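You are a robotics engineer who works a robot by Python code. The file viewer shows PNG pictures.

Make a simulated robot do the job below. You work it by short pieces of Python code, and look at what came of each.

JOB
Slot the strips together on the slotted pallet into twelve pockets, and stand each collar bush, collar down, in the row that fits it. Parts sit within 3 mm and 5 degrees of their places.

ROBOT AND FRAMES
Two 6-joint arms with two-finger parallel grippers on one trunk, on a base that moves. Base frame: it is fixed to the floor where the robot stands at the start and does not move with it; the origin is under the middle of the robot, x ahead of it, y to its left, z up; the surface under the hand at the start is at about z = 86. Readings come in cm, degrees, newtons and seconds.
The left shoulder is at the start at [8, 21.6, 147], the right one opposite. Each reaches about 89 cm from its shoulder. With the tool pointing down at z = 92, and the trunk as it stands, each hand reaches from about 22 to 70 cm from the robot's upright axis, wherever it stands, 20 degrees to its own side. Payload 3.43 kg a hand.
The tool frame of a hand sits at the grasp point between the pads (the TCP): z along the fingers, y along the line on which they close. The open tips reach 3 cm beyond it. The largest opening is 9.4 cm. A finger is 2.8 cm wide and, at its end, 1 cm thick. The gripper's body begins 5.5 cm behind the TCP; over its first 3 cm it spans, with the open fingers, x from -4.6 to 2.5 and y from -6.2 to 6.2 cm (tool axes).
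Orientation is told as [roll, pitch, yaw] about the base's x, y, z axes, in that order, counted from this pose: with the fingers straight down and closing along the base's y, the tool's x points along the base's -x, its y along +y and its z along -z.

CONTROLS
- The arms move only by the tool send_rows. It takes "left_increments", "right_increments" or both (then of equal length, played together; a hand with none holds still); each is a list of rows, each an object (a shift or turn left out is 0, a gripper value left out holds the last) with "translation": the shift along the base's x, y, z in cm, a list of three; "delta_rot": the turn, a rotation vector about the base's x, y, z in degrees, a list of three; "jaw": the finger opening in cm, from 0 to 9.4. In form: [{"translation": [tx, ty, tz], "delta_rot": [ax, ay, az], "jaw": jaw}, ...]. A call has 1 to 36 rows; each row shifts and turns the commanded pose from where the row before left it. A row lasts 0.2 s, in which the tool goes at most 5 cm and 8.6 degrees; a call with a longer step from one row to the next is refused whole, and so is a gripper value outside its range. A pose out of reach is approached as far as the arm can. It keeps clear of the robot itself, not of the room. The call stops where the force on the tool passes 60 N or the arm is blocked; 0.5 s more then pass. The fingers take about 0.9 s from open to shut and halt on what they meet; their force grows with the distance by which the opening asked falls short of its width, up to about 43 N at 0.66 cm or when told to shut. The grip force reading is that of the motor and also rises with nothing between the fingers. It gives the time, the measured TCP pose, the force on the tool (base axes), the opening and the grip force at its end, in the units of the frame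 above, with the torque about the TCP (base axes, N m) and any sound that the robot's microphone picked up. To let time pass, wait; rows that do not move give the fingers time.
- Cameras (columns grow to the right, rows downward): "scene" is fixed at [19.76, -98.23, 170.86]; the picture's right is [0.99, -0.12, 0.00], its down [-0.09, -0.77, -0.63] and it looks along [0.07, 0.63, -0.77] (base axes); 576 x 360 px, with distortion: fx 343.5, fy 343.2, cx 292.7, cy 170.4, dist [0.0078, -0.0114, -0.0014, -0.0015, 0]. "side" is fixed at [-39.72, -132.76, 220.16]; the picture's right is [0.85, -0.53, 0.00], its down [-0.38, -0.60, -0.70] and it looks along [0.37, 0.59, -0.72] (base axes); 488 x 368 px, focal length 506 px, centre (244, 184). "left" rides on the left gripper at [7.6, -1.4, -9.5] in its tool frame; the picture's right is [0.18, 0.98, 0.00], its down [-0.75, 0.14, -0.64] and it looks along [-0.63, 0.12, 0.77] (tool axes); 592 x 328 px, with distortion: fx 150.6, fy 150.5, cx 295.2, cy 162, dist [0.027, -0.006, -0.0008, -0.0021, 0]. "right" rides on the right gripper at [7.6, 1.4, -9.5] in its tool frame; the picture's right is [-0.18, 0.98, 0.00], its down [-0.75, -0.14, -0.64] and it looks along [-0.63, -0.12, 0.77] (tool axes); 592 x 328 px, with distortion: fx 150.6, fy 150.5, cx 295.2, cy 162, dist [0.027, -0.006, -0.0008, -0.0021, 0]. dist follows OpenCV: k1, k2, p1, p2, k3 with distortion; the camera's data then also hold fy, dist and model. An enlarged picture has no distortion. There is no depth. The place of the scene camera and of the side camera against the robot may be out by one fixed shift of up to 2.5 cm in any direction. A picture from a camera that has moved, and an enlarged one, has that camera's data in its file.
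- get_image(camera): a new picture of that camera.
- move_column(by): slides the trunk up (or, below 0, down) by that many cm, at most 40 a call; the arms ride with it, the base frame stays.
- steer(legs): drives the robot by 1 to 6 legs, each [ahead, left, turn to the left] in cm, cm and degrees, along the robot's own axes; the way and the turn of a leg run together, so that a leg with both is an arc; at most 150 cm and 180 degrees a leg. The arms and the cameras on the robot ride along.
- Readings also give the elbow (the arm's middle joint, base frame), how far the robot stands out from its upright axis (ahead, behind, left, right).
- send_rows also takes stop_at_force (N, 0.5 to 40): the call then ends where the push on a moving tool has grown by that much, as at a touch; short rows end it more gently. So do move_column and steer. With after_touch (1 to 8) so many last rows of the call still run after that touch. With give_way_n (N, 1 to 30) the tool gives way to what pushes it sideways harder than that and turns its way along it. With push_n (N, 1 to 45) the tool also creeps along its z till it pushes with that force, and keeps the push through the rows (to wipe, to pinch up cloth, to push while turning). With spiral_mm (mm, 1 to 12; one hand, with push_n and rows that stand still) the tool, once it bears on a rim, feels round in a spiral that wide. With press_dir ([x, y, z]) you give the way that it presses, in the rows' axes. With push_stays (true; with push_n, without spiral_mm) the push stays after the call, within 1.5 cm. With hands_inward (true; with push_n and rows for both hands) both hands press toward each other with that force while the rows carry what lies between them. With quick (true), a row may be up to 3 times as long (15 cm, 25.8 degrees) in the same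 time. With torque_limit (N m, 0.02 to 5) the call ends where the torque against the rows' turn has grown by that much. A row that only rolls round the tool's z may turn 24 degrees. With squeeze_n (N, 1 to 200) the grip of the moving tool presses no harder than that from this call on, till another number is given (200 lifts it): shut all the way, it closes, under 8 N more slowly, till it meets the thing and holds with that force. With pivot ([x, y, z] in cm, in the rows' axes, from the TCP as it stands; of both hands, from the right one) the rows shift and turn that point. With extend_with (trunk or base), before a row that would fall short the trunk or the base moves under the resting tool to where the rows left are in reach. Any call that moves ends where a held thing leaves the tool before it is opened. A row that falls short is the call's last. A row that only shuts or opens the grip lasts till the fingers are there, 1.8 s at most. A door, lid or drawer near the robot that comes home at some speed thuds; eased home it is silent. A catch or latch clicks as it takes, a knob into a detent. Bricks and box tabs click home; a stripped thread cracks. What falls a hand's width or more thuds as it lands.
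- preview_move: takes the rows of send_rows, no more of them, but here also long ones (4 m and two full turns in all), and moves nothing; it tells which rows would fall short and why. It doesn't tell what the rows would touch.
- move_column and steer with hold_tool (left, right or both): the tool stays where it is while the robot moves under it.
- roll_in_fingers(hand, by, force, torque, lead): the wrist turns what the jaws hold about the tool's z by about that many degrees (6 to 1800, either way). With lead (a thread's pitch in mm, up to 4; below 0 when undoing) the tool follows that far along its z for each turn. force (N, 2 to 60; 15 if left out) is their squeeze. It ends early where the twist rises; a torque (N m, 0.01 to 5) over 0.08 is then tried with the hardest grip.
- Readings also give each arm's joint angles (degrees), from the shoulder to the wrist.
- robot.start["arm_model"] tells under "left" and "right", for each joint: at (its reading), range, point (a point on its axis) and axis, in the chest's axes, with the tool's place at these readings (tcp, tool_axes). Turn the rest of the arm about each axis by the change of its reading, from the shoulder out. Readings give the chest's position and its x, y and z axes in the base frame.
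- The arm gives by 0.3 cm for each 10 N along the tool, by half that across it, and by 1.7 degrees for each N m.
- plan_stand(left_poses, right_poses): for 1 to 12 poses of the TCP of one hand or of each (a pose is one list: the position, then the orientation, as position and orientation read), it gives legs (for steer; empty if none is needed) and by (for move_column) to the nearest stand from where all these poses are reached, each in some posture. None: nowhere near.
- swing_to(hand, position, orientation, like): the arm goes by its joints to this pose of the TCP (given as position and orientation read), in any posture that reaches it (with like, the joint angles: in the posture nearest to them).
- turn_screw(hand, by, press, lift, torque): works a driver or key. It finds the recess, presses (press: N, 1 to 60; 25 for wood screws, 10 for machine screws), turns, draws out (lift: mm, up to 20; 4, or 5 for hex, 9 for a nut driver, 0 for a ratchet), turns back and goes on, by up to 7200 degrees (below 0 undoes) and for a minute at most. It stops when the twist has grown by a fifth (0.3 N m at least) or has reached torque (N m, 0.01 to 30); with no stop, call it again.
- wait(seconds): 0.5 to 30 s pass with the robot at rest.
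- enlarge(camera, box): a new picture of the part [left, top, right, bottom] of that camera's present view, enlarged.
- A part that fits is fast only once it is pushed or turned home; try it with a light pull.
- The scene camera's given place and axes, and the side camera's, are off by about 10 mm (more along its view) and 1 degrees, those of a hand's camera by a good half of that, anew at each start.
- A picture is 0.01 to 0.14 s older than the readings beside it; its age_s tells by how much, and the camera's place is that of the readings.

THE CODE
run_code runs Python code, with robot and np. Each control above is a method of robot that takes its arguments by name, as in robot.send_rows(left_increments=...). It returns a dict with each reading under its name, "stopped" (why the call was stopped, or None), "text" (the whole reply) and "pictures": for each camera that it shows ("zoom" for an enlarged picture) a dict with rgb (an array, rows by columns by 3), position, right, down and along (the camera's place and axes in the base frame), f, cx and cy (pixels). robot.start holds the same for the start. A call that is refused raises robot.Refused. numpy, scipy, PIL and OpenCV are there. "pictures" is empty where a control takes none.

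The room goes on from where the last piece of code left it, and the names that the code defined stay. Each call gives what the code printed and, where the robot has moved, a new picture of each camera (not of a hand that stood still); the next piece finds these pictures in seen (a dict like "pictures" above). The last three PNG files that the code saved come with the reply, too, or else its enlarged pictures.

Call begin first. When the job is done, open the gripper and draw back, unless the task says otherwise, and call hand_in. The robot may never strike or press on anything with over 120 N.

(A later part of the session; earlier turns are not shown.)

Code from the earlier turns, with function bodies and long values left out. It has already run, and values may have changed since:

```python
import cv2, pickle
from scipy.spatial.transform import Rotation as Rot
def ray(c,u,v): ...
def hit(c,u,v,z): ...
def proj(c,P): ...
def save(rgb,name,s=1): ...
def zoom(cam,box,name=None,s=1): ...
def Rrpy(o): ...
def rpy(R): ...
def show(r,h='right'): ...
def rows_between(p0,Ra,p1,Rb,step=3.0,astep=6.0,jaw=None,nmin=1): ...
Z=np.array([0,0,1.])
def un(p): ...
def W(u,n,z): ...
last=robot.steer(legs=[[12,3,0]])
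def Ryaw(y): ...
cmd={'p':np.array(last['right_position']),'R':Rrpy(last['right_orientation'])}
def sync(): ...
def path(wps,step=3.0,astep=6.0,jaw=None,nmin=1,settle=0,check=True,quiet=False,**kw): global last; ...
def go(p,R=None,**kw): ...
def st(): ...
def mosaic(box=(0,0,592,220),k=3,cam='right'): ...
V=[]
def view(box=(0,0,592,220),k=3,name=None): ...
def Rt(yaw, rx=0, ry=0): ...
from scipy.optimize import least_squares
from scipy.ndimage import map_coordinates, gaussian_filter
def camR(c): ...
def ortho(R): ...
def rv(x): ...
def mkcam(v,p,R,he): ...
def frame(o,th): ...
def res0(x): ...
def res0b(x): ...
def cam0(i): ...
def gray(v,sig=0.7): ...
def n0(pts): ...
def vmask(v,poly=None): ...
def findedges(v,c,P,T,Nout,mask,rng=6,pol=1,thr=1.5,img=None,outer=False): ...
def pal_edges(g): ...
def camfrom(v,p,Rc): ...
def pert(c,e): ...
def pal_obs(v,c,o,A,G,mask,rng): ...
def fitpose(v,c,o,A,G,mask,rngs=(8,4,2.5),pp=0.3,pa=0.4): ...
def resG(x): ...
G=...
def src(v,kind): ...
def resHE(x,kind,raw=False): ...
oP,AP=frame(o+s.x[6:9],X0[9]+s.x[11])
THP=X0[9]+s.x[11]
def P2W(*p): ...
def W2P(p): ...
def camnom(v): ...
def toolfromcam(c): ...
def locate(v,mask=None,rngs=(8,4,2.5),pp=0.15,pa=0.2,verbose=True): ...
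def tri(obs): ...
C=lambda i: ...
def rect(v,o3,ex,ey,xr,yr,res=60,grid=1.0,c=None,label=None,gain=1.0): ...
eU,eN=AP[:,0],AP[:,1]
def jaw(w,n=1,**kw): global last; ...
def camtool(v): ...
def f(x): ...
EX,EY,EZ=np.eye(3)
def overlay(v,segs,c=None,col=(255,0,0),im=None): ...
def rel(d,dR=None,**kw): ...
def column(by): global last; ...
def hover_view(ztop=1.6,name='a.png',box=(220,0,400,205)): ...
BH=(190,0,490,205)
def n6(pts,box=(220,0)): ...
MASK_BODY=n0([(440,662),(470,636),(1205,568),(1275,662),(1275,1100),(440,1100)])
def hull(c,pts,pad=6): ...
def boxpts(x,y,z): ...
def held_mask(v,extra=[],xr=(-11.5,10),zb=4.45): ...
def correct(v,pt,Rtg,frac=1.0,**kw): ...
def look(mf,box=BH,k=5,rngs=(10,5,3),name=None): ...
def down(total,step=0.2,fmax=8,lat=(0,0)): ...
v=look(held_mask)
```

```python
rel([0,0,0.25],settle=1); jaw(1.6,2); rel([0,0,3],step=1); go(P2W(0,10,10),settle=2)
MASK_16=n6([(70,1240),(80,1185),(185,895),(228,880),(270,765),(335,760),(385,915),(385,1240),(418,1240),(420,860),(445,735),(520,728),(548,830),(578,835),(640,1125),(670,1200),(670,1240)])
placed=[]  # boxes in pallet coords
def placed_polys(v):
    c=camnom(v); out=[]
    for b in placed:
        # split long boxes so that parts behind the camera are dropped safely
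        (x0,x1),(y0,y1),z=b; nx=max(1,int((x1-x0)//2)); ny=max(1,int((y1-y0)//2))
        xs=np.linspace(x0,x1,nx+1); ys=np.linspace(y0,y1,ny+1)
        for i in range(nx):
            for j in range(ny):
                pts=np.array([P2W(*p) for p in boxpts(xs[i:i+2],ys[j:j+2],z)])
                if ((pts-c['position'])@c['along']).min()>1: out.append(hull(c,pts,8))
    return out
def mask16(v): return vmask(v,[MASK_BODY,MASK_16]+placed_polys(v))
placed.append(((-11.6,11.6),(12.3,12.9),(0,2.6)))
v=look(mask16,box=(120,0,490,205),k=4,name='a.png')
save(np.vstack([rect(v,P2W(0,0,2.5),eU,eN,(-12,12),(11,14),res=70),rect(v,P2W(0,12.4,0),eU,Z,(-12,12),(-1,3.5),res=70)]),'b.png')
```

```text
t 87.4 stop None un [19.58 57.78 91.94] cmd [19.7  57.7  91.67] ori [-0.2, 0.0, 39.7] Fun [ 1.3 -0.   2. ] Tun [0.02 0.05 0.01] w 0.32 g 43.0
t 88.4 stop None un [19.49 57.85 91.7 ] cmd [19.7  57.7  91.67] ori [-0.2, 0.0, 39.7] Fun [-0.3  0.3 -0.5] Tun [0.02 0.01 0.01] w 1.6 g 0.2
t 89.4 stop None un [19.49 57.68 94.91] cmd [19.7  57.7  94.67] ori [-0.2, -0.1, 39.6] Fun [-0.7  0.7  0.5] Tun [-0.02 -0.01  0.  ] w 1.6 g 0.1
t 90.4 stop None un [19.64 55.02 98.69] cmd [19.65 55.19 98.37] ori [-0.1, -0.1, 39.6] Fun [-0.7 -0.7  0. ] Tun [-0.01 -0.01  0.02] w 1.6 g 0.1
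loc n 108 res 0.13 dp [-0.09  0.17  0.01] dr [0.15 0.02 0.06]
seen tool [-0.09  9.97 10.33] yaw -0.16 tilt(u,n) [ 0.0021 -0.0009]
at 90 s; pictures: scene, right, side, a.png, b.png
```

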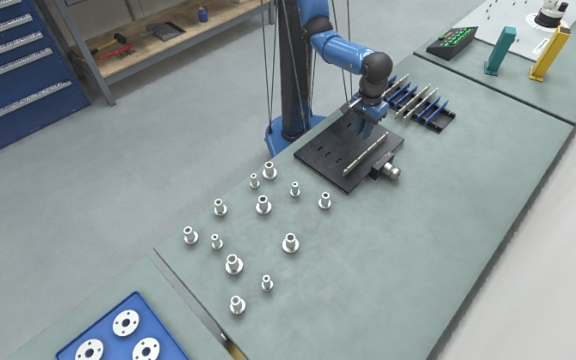

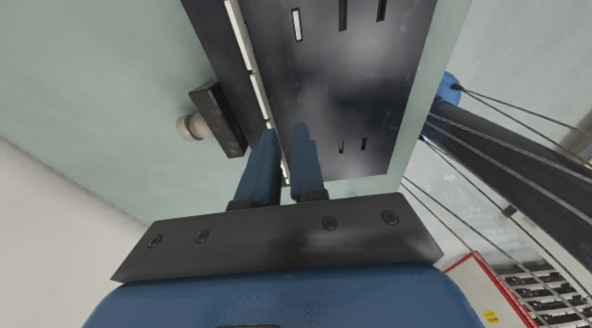

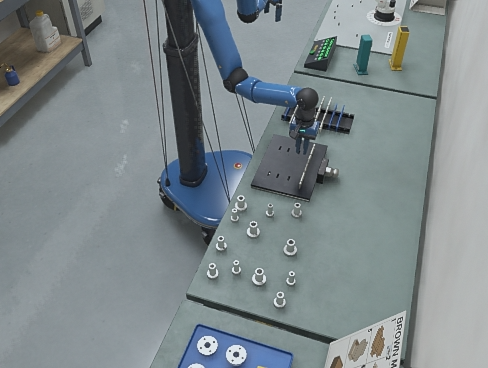

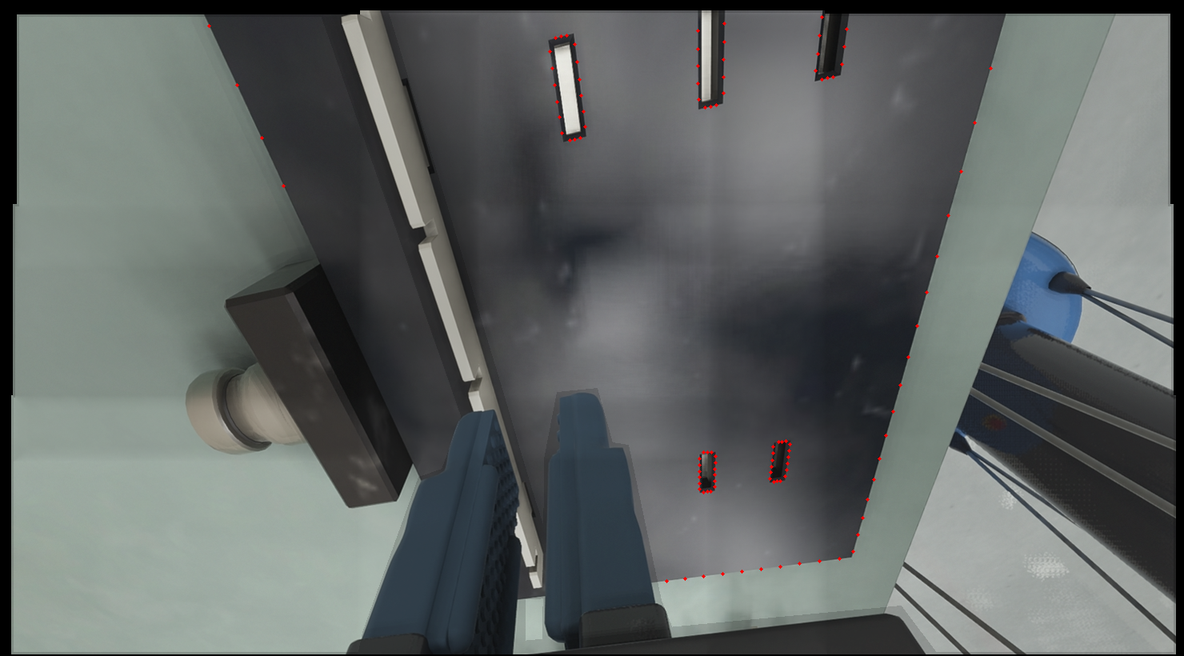

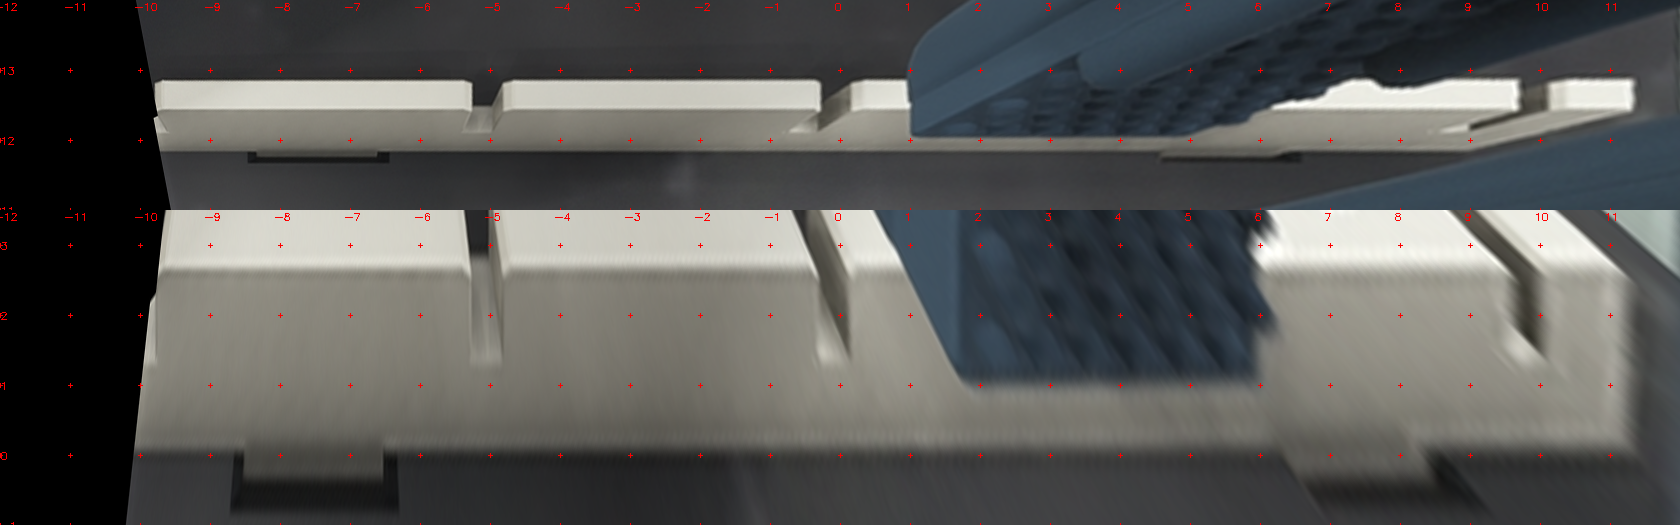

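```python
def strip_meas(v,zt,kind,y0=0.0,x0=0.0):
    """top face of the strip under/in the hand, in the tool frame"""
    c=camtool(v); rgb=v['rgb'].astype(np.float32)
    img=gaussian_filter(rgb[...,0] if kind=='w' else rgb[...,2]-0.5*rgb[...,0],0.7); gray(v)
    xs=np.r_[np.arange(2.6,4.4,.2),np.arange(5.7,8.0,.2)] if kind=='w' else np.arange(2.6,6.6,.15)
    P=np.array([[x,y0-0.2,zt] for x in xs]); 
    idx,Q,n=findedges(v,c,P,np.tile(EX,(len(P),1)),np.tile(-EY,(len(P),1)),v['_valid'],rng=int(0.3*v['f']/11),pol=-1,thr=6,img=img)
    H=np.array([hit(c,*q,zt) for q in Q]); 
    s=least_squares(lambda a:a[0]+a[1]*H[:,0]-H[:,1],[y0-.2,0],loss='cauchy',f_scale=0.01); y=s.x[0]+0.2; sl=s.x[1]
    xe=5.23+x0 if kind=='w' else 7.0+x0; sg=-1 if kind=='w' else 1; ze=zt+0.1 if kind=='w' else zt
    P=np.array([[xe,y+sl*xe+d,ze] for d in (-.14,-.1,-.06,-.02)])
    idx,Q,n=findedges(v,c,P,np.tile(EY,(4,1)),np.tile(sg*EX,(4,1)),v['_valid'],rng=int(0.35*v['f']/11),pol=-1,thr=4,img=img)
    x=np.median([hit(c,*q,ze)[0] for q in Q])-xe+x0 if len(Q) else np.nan
    print('strip in tool: x %.3f y %.3f y@6 %.3f yaw %.2f (n=%d, mad %.3f)'%(x,y,y+6*sl,np.degrees(sl),len(H),np.median(abs(s.fun))))
    return x,y,sl
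strip_meas(V[-4],1.0,'w')
RN=[-3.1,0.0,3.12,6.24,9.35,12.46,15.6,18.7,21.8]
def hover(k,kind,du=0,yaw=None):
    yaw=THP if yaw is None else yaw
    path([(P2W(W2P(cmd['p'])[0],W2P(cmd['p'])[1],9.5),None),(P2W(33.15+du,RN[k],9.5),Ryaw(yaw))],step=2.5,quiet=True)
    go(P2W(33.15+du,RN[k],5.6),step=1,settle=3)
    v=hover_view(); h=W2P(toolfromcam(v['c'])[0])[2]-1.6
    return v,h,strip_meas(v,h,kind)
v,h,ms=hover(5,'w')
```

```text
strip in tool: x -0.035 y 0.003 y@6 -0.007 yaw -0.09 (n=21, mad 0.001)
t 95.4 stop None un [52.47 58.37 94.04] cmd [52.74 58.34 93.97] ori [-0.1, -0.1, 39.6] Fun [0.3 0.5 0.9] Tun [ 0.01 -0.    0.02] w 1.6 g 0.0
height 4.07 [32.88 12.5   5.67]
strip in tool: x -0.173 y 0.044 y@6 0.032 yaw -0.11 (n=21, mad 0.001)
at 95 s; pictures: scene, right, side, a.png
```

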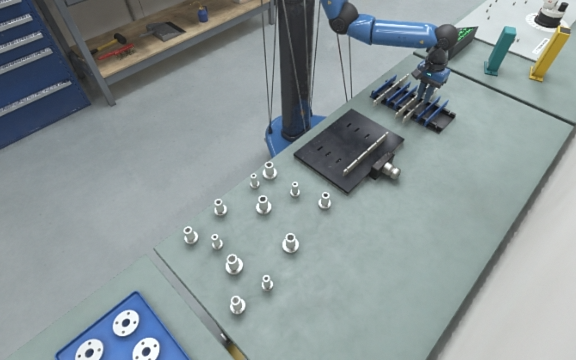

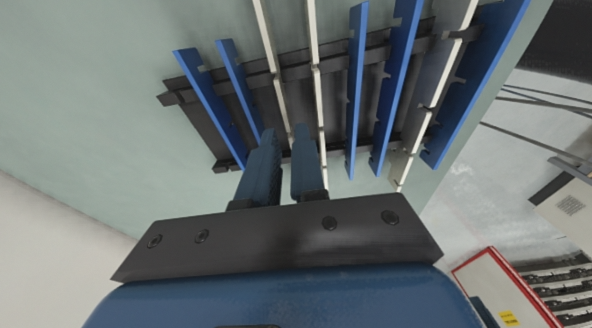

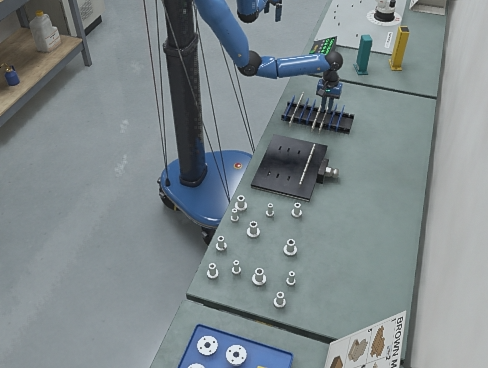

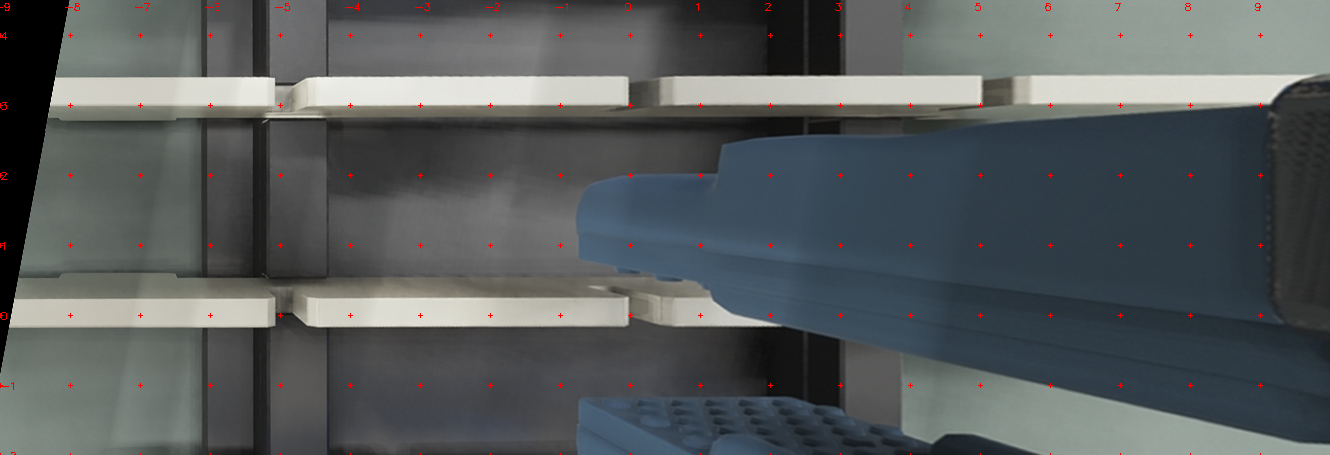

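```python
def pick(h,ms,depth_z=1.05):
    x,y,sl=ms; assert abs(x)<0.6 and abs(y)<0.4 and abs(sl)<0.03
    d=cmd['R']@np.array([x,y,0]); dR=Rot.from_rotvec(cmd['R'][:,2]*(sl+np.radians(0.09))).as_matrix()
    go(cmd['p']+d-Z*0.5,dR@cmd['R'],step=0.5,settle=1,quiet=True)
    rel([0,0,-(h-depth_z-0.5)],step=0.8,stop_at_force=8,settle=1)
    assert not last['stopped']
    jaw(0,3); assert 0.2<last['right_width']<0.5
    rel([0,0,1.2],step=0.4,stop_at_force=10); assert not last['stopped']
    rel([0,0,6],step=1.5)
def heldW(v): return held_mask(v,placed_polys(v))
def align_white(n,box=(130,0,490,205)):
    path([(P2W(12,n,10),None),(P2W(0,n,9),Ryaw(THP+0.15))],step=2.5,quiet=True)
    go(P2W(0.05,n,5.5),step=1,settle=3)
    v=look(heldW,box,k=5); x,y,sl=strip_meas(v,1.0,'w')
    correct(v,[x+0.01,n+y,4.7],Ryaw(THP+np.degrees(sl)))
    v=look(heldW,box,k=5,name='a.png')
    return v,(x,y,sl)
pick(h,ms)
v,ms=align_white(7.6)
zoom('scene',[315,115,405,175],'b.png',2)
```

```text
t 97.5 stop None un [52.66 58.19 91.03] cmd [52.92 58.3  90.94] ori [-0.1, -0.1, 39.6] Fun [ 0.3 -0.2  0.8] Tun [ 0.01  0.02 -0.02] w 1.6 g 0.0
t 98.7 stop None un [52.67 58.21 91.01] cmd [52.92 58.3  90.94] ori [-0.1, -0.1, 39.6] Fun [ 0.4  0.5 -0.1] Tun [-0.01 -0.01  0.01] w 0.3 g 43.0
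t 100.0 stop None un [52.64 58.23 92.19] cmd [52.92 58.3  92.14] ori [-0.1, -0.1, 39.6] Fun [-0.5  0.4 -0.5] Tun [0.02 0.01 0.01] w 0.3 g 42.8
t 101.2 stop None un [52.76 58.04 98.09] cmd [52.92 58.3  98.14] ori [-0.1, -0.1, 39.6] Fun [-0.1 -0.3 -0.5] Tun [ 0.03 -0.04 -0.01] w 0.3 g 42.6
t 106.0 stop None un [19.53 52.97 93.8 ] cmd [19.75 52.79 93.87] ori [-0.1, -0.1, 39.6] Fun [ 0.6 -0.3  0.4] Tun [-0.01  0.01  0.01] w 0.3 g 42.7
loc n 86 res 0.2 dp [0.06 0.1  0.03] dr [ 0.11 -0.09  0.09]
seen tool [-0.12  7.85  5.45] yaw -0.12 tilt(u,n) [ 0.0002 -0.0001]
strip in tool: x 0.139 y -0.022 y@6 -0.031 yaw -0.09 (n=21, mad 0.000)
corr [ 0.27 -0.28 -0.75] [-0.   -0.01  0.03]
t 107.1 stop None un [19.75 52.67 92.95] cmd [20.02 52.52 93.12] ori [-0.1, -0.1, 39.6] Fun [-1.   0.2  0.8] Tun [0.01 0.02 0.02] w 0.3 g 42.8
loc n 78 res 0.24 dp [0.03 0.14 0.17] dr [ 0.1  -0.08  0.09]
seen tool [0.07 7.6  4.74] yaw -0.13 tilt(u,n) [0.0003 0.    ]
at 107 s; pictures: scene, right, side, a.png, b.png
```

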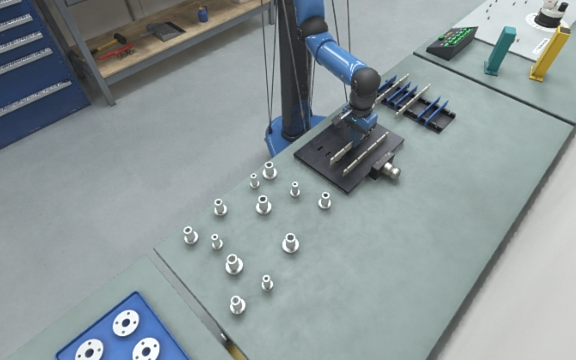

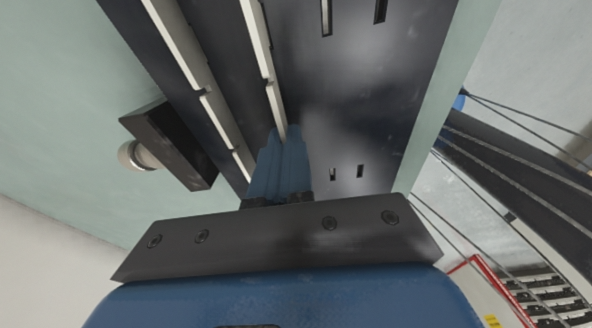

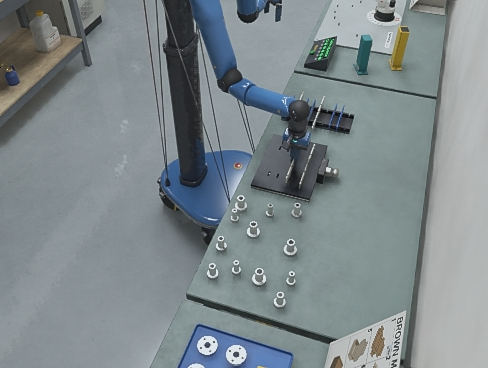

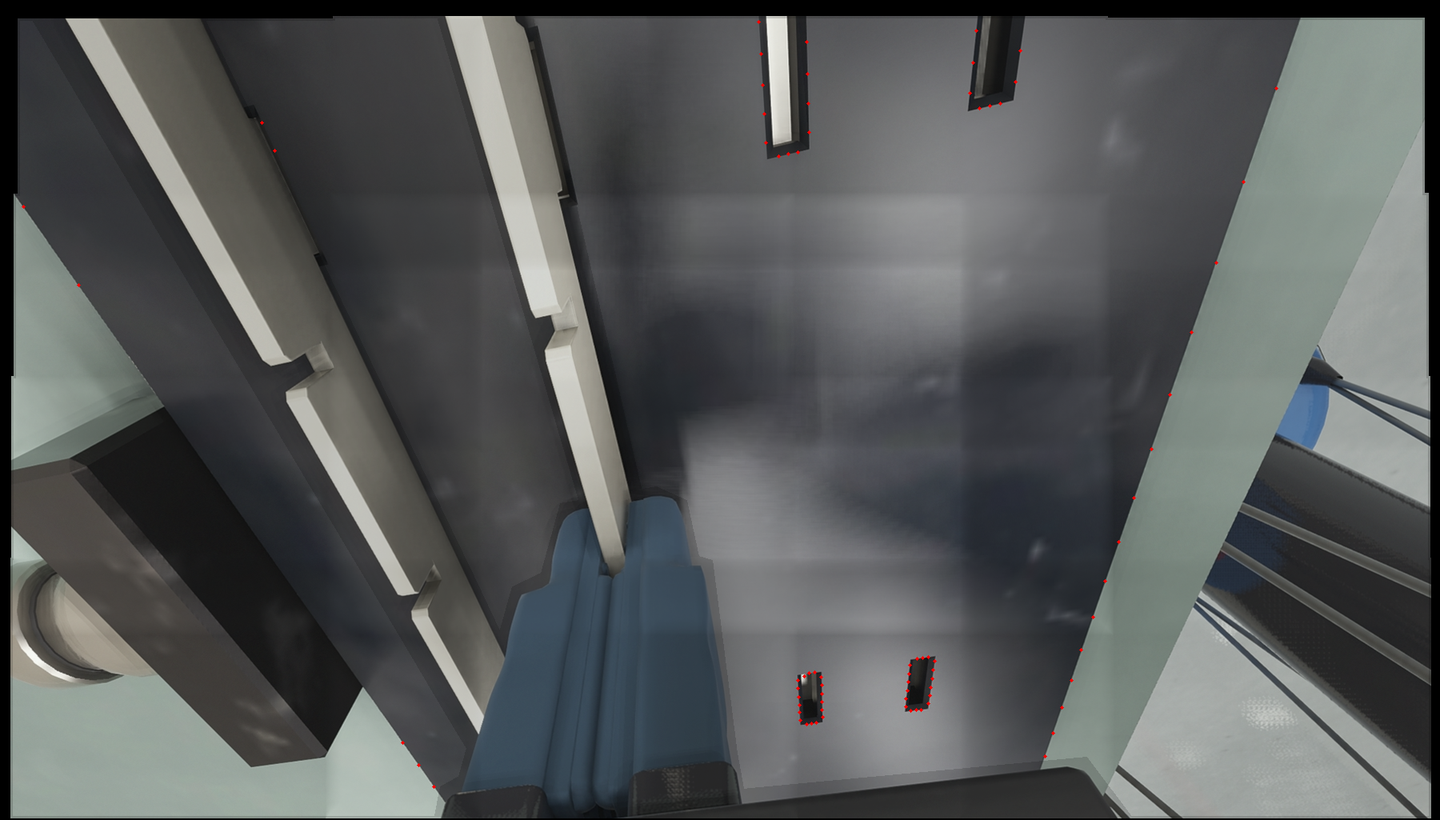

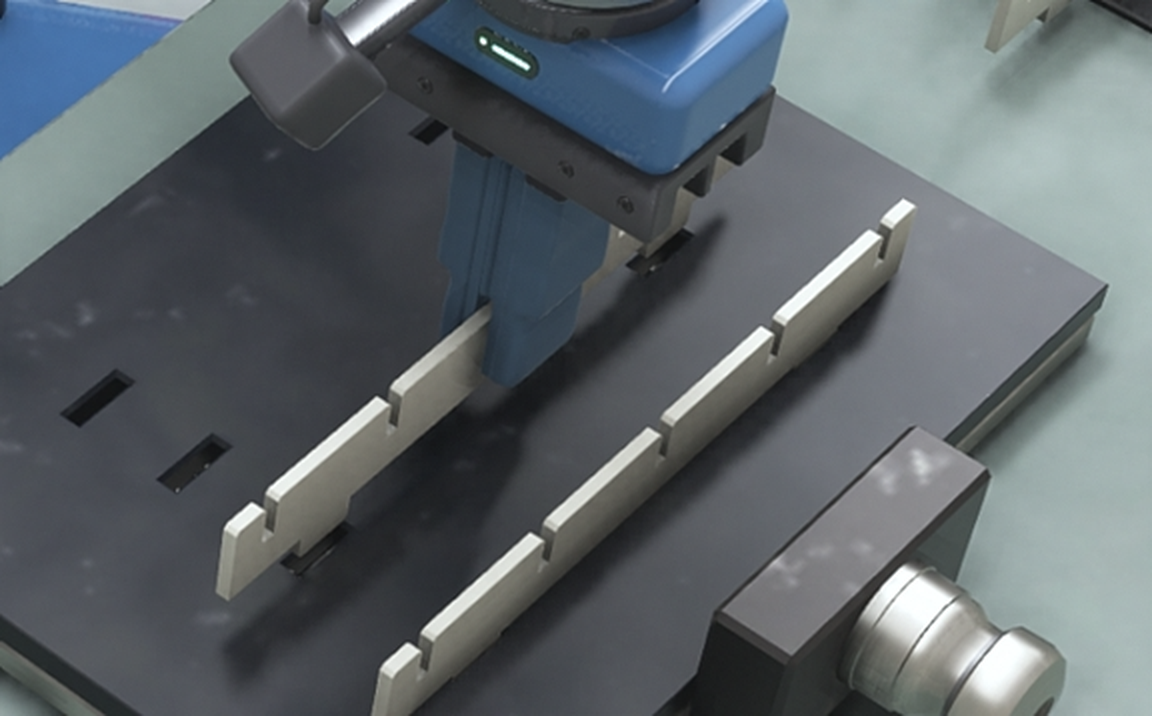

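```python
down(2.0,0.25,8,lat=(0.08,-0.01))
v=look(heldW,(130,0,490,205),k=5); strip_meas(v,1.0,'w')
zoom('scene',[315,115,405,175],'b.png',2)
```

```text
t 108.3 stop None un [19.88 52.62 93.01] cmd [20.1  52.52 92.87] ori [-0.1, -0.1, 39.6] Fun [-0.2  0.7  0.3] Tun [0.01 0.01 0.02] w 0.3 g 42.8
t 109.5 stop None un [19.9  52.69 92.66] cmd [20.1  52.52 92.62] ori [-0.1, -0.1, 39.6] Fun [ 0.6 -0.  -0.3] Tun [-0.01 -0.02 -0.02] w 0.3 g 42.2
t 110.7 stop None un [19.82 52.8  92.34] cmd [20.1  52.52 92.37] ori [-0.1, -0.1, 39.6] Fun [ 0.8 -0.1 -0.5] Tun [-0.04 -0.03  0.02] w 0.3 g 42.7
t 111.9 stop None un [19.87 52.67 92.05] cmd [20.1  52.52 92.12] ori [-0.5, -0.1, 39.7] Fun [-0.7  3.   0. ] Tun [-0.12  0.02  0.01] w 0.3 g 42.6
t 113.1 stop None un [19.9  52.8  92.14] cmd [20.1  52.52 91.87] ori [-0.5, -0.1, 39.7] Fun [-1.   2.6  1.2] Tun [-0.14 -0.03  0.02] w 0.3 g 43.4
t 114.3 stop None un [19.86 52.71 91.75] cmd [20.1  52.52 91.62] ori [-0.3, -0.1, 39.7] Fun [-0.1  2.1  1.5] Tun [-0.05 -0.    0.03] w 0.3 g 43.4
t 115.5 stop None un [19.87 52.7  91.75] cmd [20.1  52.52 91.37] ori [-0.4, -0.1, 39.7] Fun [-0.9  2.4  6.8] Tun [-0.1   0.02  0.01] w 0.3 g 43.0
loc n 68 res 0.19 dp [0.04 0.11 0.  ] dr [ 0.25 -0.06 -0.01]
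seen tool [0.2  7.58 3.37] yaw -0.12 tilt(u,n) [0.0006 0.0026]
strip in tool: x 0.139 y -0.023 y@6 -0.031 yaw -0.08 (n=21, mad 0.000)
at 116 s; pictures: scene, right, side, b.png
```

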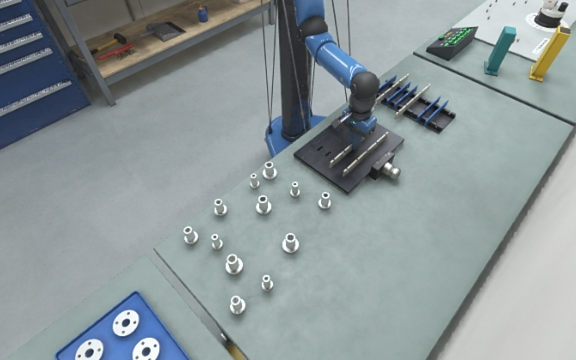

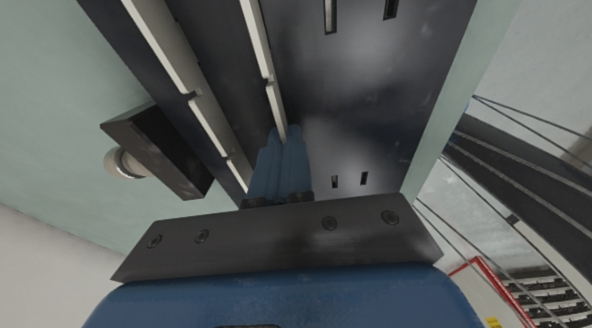

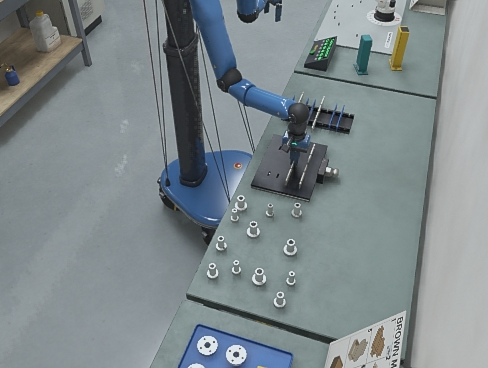

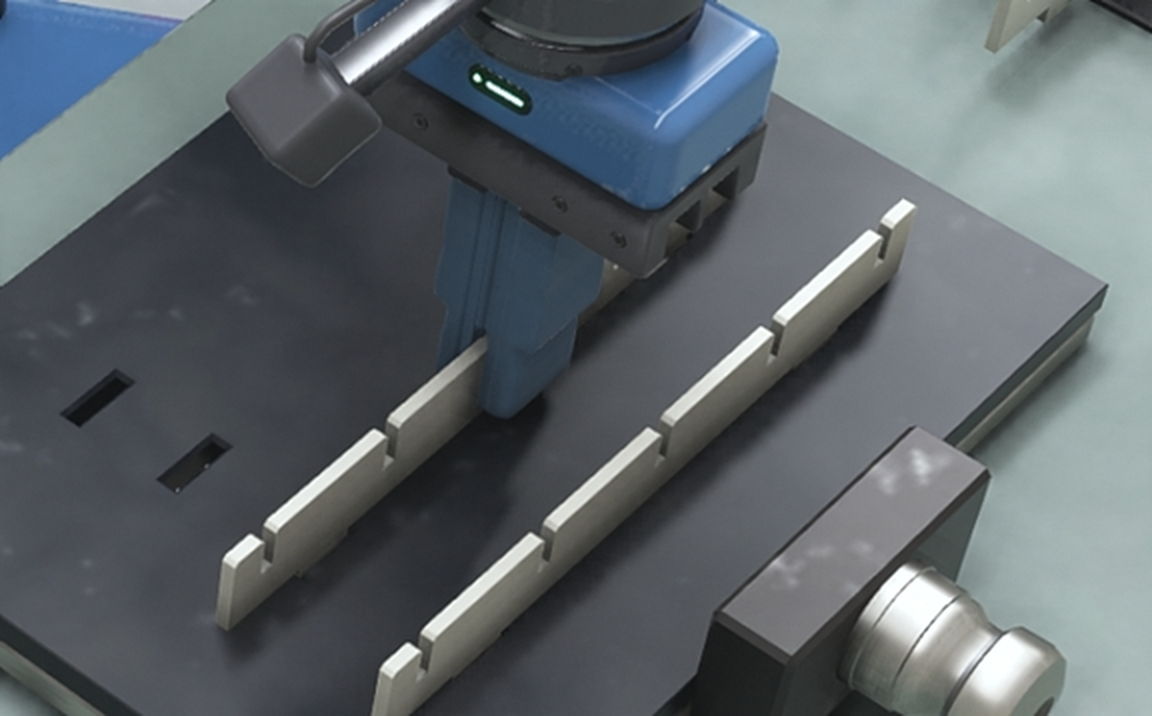

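```python
def release(w=1.6,up=3.2):
    F=np.array(last['right_ft_force']) if 'right_mean force' not in last else np.array(last['right_mean force'])
    d=F*np.array([0.02,0.02,0.03]); go(cmd['p']+d,settle=1)
    jaw(w,2); rel([0,0,up],step=0.8,stop_at_force=6)
release(); placed.append(((-11.6,11.6),(7.3,7.9),(0,2.6)))
v,h,ms=hover(4,'w')
pick(h,ms)
v,ms=align_white(3.4)
zoom('scene',[315,110,405,175],'b.png',2)
```

```text
t 116.0 stop None un [19.87 52.7  91.75] cmd [20.08 52.57 91.58] ori [-0.3, -0.1, 39.7] Fun [0.3 2.1 2.3] Tun [-0.11  0.01 -0.02] w 0.3 g 42.5
t 117.4 stop None un [19.88 52.72 91.76] cmd [20.08 52.57 91.58] ori [-0.3, -0.1, 39.7] Fun [-0.1  0.4  0. ] Tun [-0.01  0.   -0.01] w 1.62 g 0.0
t 119.2 stop None un [19.98 52.65 95.  ] cmd [20.08 52.57 94.78] ori [-0.3, -0.1, 39.7] Fun [-0.7  1.  -0.2] Tun [-0.01  0.03  0.01] w 1.62 g 0.1
t 124.5 stop None un [52.68 55.36 93.85] cmd [52.81 55.23 93.97] ori [-0.3, -0.1, 39.7] Fun [ 0.6 -1.   0.1] Tun [ 0.01 -0.   -0.01] w 1.62 g 0.0
height 3.88 [33.03  9.49  5.48]
strip in tool: x -0.031 y 0.189 y@6 0.179 yaw -0.09 (n=21, mad 0.001)
t 126.6 stop None un [52.73 55.18 91.05] cmd [52.84 55.04 91.13] ori [-0.3, -0.1, 39.7] Fun [-0.3 -0.1 -0.5] Tun [-0.05  0.03  0.02] w 1.62 g 0.1
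t 127.7 stop None un [52.75 55.19 91.06] cmd [52.84 55.04 91.13] ori [-0.3, -0.1, 39.7] Fun [-0.2  0.5 -0.5] Tun [-0.01  0.01 -0.01] w 0.32 g 43.7
t 129.0 stop None un [52.63 55.13 92.39] cmd [52.84 55.04 92.33] ori [-0.3, -0.1, 39.7] Fun [-0.4 -1.   0.2] Tun [ 0.    0.03 -0.01] w 0.32 g 42.8
t 130.1 stop None un [52.69 55.22 98.48] cmd [52.84 55.04 98.33] ori [-0.3, -0.1, 39.7] Fun [-0.8 -0.  -0.3] Tun [-0.01  0.01  0.04] w 0.32 g 43.2
t 135.4 stop None un [19.65 48.95 93.88] cmd [19.84 48.6  93.87] ori [-0.3, -0.1, 39.7] Fun [ 0.1  1.1 -0.1] Tun [-0.02 -0.01  0.02] w 0.32 g 42.7
loc n 61 res 0.1 dp [-0.1   0.01  0.14] dr [ 0.02 -0.09  0.01]
seen tool [-0.25  3.76  5.65] yaw -0.1 tilt(u,n) [0.0001 0.005 ]
strip in tool: x 0.098 y 0.006 y@6 -0.003 yaw -0.09 (n=21, mad 0.000)
corr [ 0.35 -0.36 -0.95] [ 0.28 -0.01  0.01]
t 136.7 stop None un [19.89 48.49 92.87] cmd [20.2  48.24 92.92] ori [0.2, -0.1, 40.1] Fun [-0.1  0.  -0.4] Tun [-0.   -0.04  0.04] w 0.32 g 43.2
loc n 48 res 0.1 dp [0.03 0.04 0.1 ] dr [-0.   -0.13 -0.05]
seen tool [0.1  3.34 4.59] yaw 0.24 tilt(u,n) [-0.0006 -0.0034]
at 137 s; pictures: scene, right, side, a.png, b.png
```

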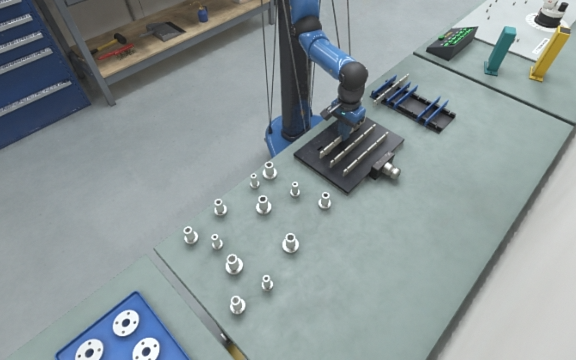

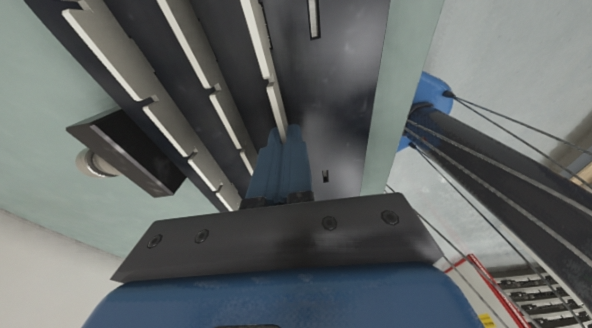

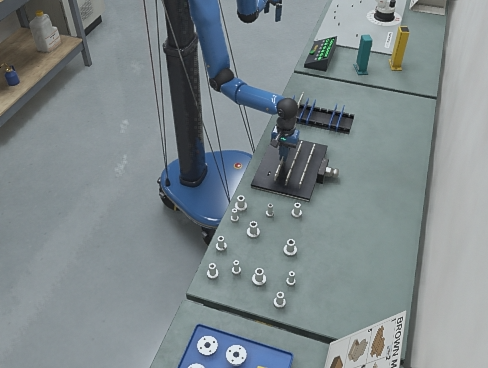

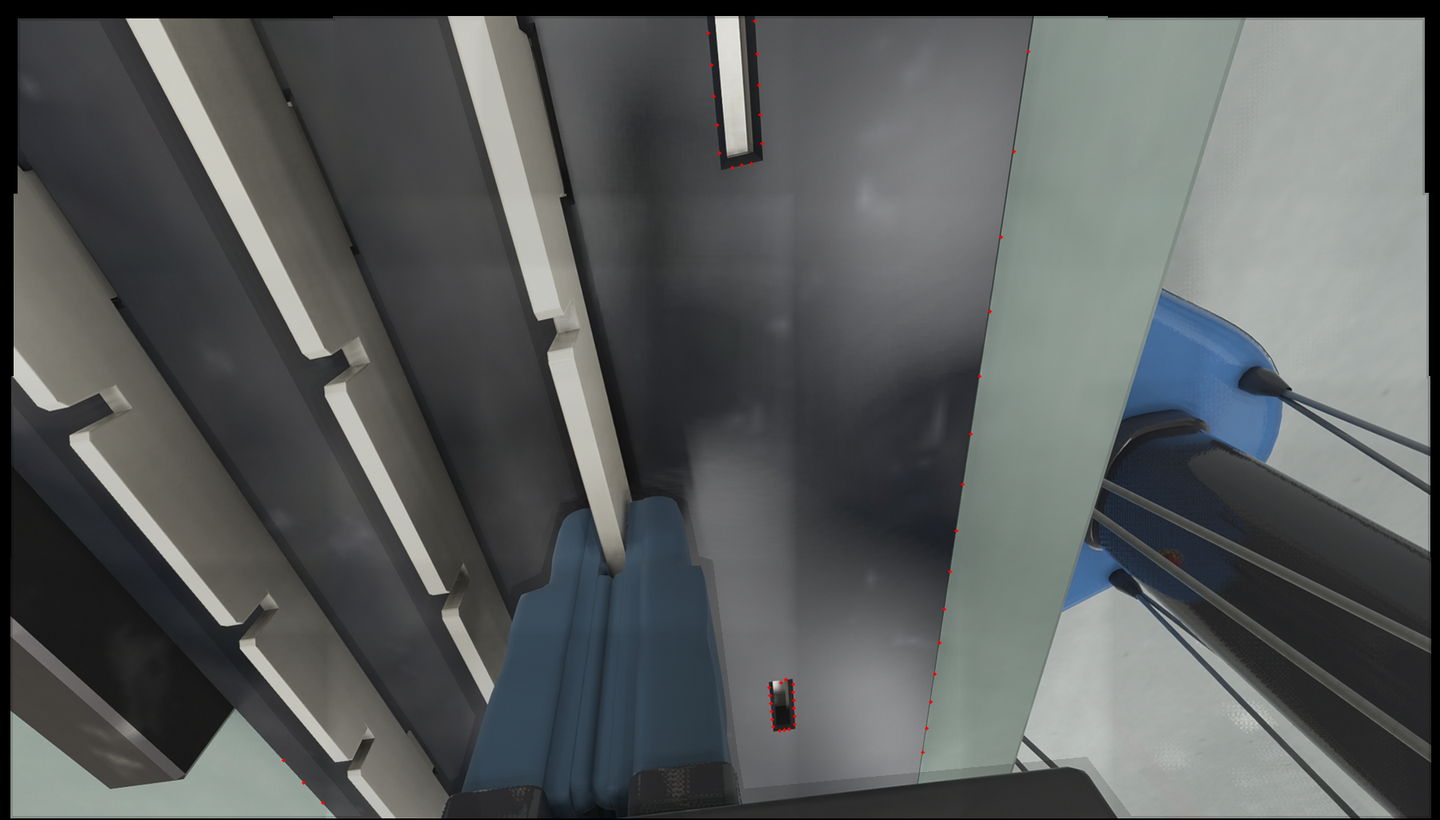

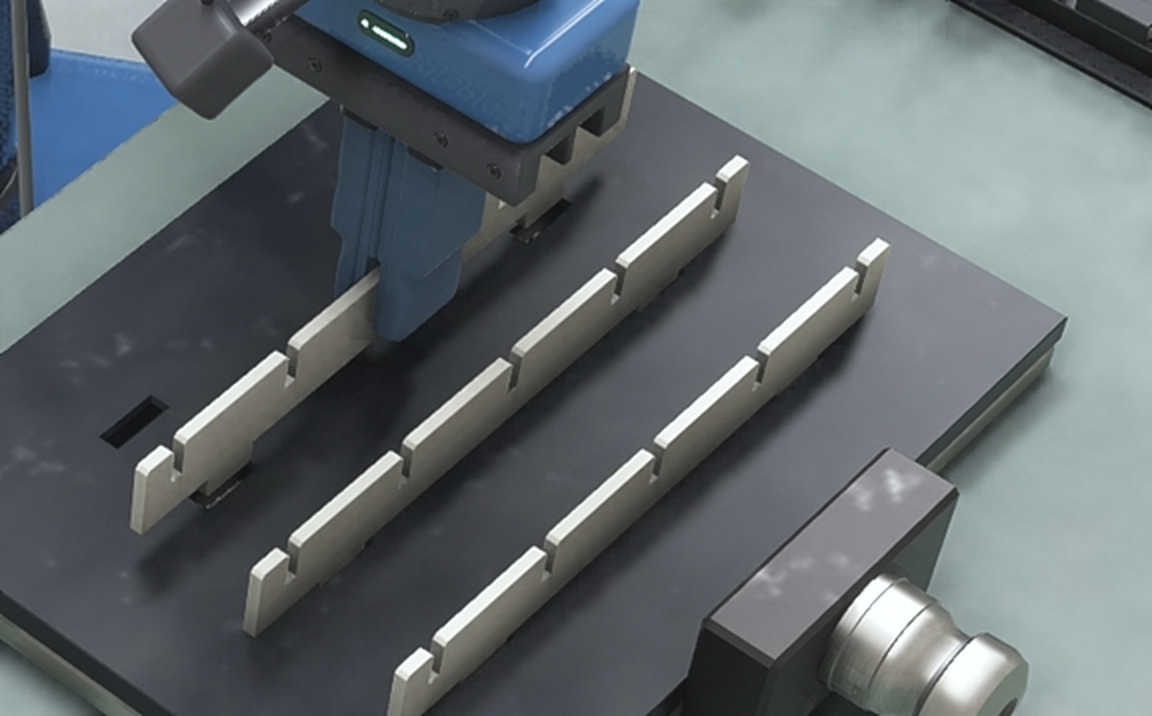

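```python
rel([0,0.07,0],rv([0,0,-0.2]),settle=2)
down(2.0,0.25,8)
v=look(heldW,(130,0,490,205),k=5); strip_meas(v,1.0,'w')
zoom('scene',[315,110,405,175],'b.png',2)
```

```text
t 137.4 stop None un [19.96 48.58 92.97] cmd [20.2  48.31 92.92] ori [0.2, -0.1, 40.1] Fun [ 1.1 -0.1 -0.1] Tun [-0.02 -0.01  0.  ] w 0.32 g 42.9
t 138.6 stop None un [20.07 48.49 92.9 ] cmd [20.2  48.31 92.67] ori [0.2, -0.1, 40.1] Fun [-0.5  0.2 -0.9] Tun [0.02 0.03 0.03] w 0.32 g 43.1
t 140.3 stop None un [19.92 48.62 92.4 ] cmd [20.2  48.31 92.42] ori [0.0, -0.1, 40.0] Fun [-0.9  1.5  0. ] Tun [-0.07  0.02 -0.08] w 0.32 g 42.7
t 141.4 stop None un [20.05 48.54 92.22] cmd [20.2  48.31 92.17] ori [0.1, -0.1, 40.0] Fun [-1.5  0.7 -0.6] Tun [-0.04 -0.   -0.09] w 0.32 g 42.7
t 142.6 stop None un [19.88 48.58 91.9 ] cmd [20.2  48.31 91.92] ori [-0.2, -0.1, 39.8] Fun [0.4 3.1 1.3] Tun [-0.15  0.05 -0.14] w 0.32 g 43.1
t 143.8 stop None un [19.96 48.42 91.96] cmd [20.2  48.31 91.67] ori [-0.3, 0.0, 39.8] Fun [-0.5  3.9  3.5] Tun [-0.12  0.06 -0.13] w 0.32 g 42.7
t 145.0 stop None un [19.95 48.43 91.96] cmd [20.2  48.31 91.42] ori [-0.2, 0.0, 39.8] Fun [-2.   0.3  9.5] Tun [-0.03  0.04 -0.09] w 0.32 g 42.6
loc n 39 res 0.24 dp [-0.51 -0.1  -0.64] dr [ 0.18  2.24 -1.07]
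seen tool [-0.04  3.24  3.23] yaw -1.09 tilt(u,n) [ 0.0389 -0.0001]
strip in tool: x 0.097 y 0.007 y@6 0.012 yaw 0.04 (n=21, mad 0.000)
at 145 s; pictures: scene, right, side, b.png
```

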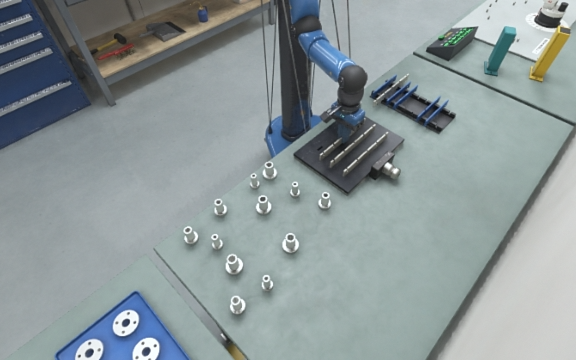

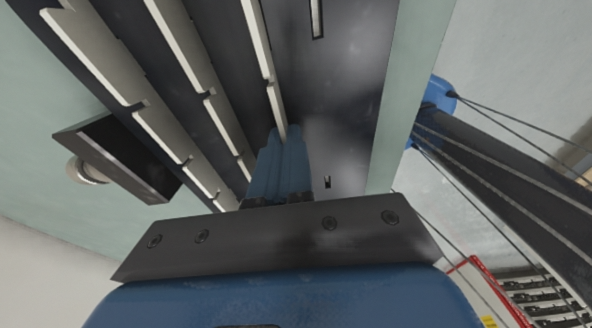

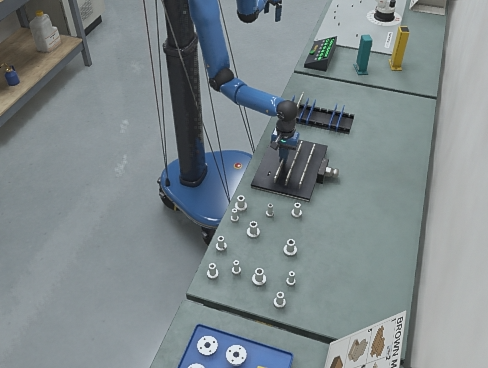

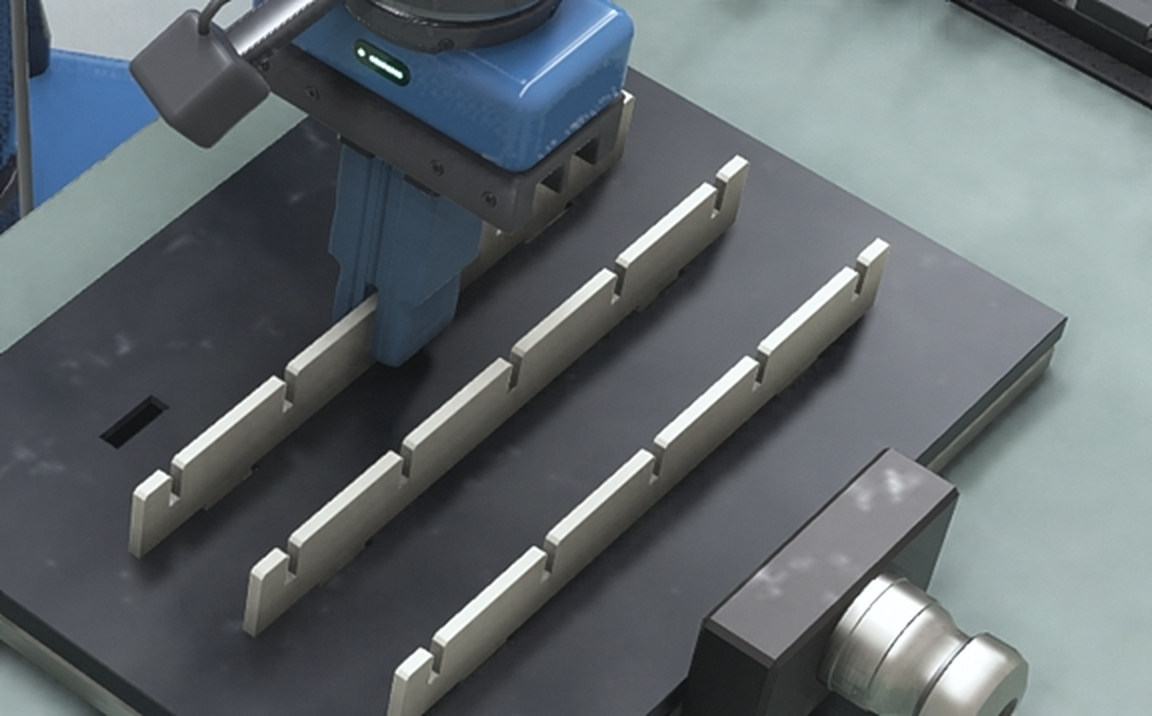

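```python
release(); placed.append(((-11.6,11.6),(3.1,3.7),(0,2.6)))
def robust_fit(fun,x0,prior,scale,it=6):
    x=np.array(x0,float)
    for i in range(it):
        r=fun(x); w=1/np.sqrt(1+(r/scale)**2)
        J=np.stack([(fun(x+1e-4*e)-r)/1e-4 for e in np.eye(len(x))],1)
        A_=np.vstack([J*w[:,None]/0.4,np.diag(1/np.array(prior))]); b=np.r_[-r*w/0.4,-x/np.array(prior)]
        x=x+np.linalg.lstsq(A_,b,rcond=None)[0]
    return x,fun(x),np.sqrt(np.diag(np.linalg.inv(A_.T@A_)))
def fitpose(v,c,o,A,G,mask,rngs=(8,4,2.5),pp=0.3,pa=0.4):
    c0=c; e=np.zeros(6); P=pal_edges(G)[0]@A.T+o
    for rng in rngs:
        idx,Q,n=pal_obs(v,pert(c0,e),o,A,G,mask,rng)
        e,r,sd=robust_fit(lambda e:np.sum((proj(pert(c0,e),P[idx])-Q)*n,1),e,[pp]*3+[pa]*3,rng/5)
    v['sd']=sd
    return pert(c0,e),(idx,Q,n),np.median(np.abs(r))
go(P2W(-3,1,10),settle=2)
v1=look(mask16,box=(60,0,500,205),k=4,name='a.png'); print(v1['sd'])
go(P2W(0,3,10),Ryaw(THP-90),settle=2)
v2=look(mask16,box=(60,0,500,205),k=4,name='b.png'); print(v2['sd'])
save(np.vstack([rect(v,P2W(0,0,2.5),eU,eN,(-12,12),(2,14),res=60) for v in (v1,v2)]),'c.png')
```

```text
t 145.5 stop None un [19.97 48.44 91.96] cmd [20.16 48.33 91.69] ori [-0.1, 0.0, 39.8] Fun [-1.3  0.2  3. ] Tun [-0.03  0.04 -0.11] w 0.32 g 42.7
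t 146.9 stop None un [19.98 48.45 91.94] cmd [20.16 48.33 91.69] ori [0.1, -0.1, 39.8] Fun [-1.7 -0.   0.3] Tun [-0.   -0.01 -0.01] w 1.59 g 0.0
t 148.6 stop None un [20.1  48.44 95.11] cmd [20.16 48.33 94.89] ori [0.1, -0.1, 39.8] Fun [0.4 1.1 0.9] Tun [ 0.01 -0.04  0.  ] w 1.59 g 0.1
t 149.7 stop None un [16.61 46.29 98.43] cmd [16.84 46.13 98.37] ori [0.1, -0.1, 39.8] Fun [0.3 0.4 0.2] Tun [ 0.01 -0.    0.03] w 1.59 g 0.0
loc n 56 res 0.15 dp [ 0.06  0.02 -0.07] dr [-0.02 -0.04  0.1 ]
seen tool [-3.17  1.18  9.99] yaw 0.09 tilt(u,n) [ 0.001  -0.0013]
[0.01439627 0.01464808 0.01366904 0.03719328 0.04233263 0.01652991]
t 153.1 stop None un [19.6  48.2  98.49] cmd [19.79 48.19 98.37] ori [-0.3, -0.2, -50.4] Fun [-0.4 -0.2  0.2] Tun [0.04 0.03 0.  ] w 1.59 g 0.1
loc n 102 res 0.13 dp [-0.02  0.04  0.  ] dr [0.03 0.05 0.05]
seen tool [-0.21  3.05 10.12] yaw -90.16 tilt(u,n) [-0.0044  0.003 ]
[0.00924359 0.01031581 0.00480628 0.02565027 0.02036296 0.00948281]
at 153 s; pictures: scene, right, side, a.png, b.png, c.png
```

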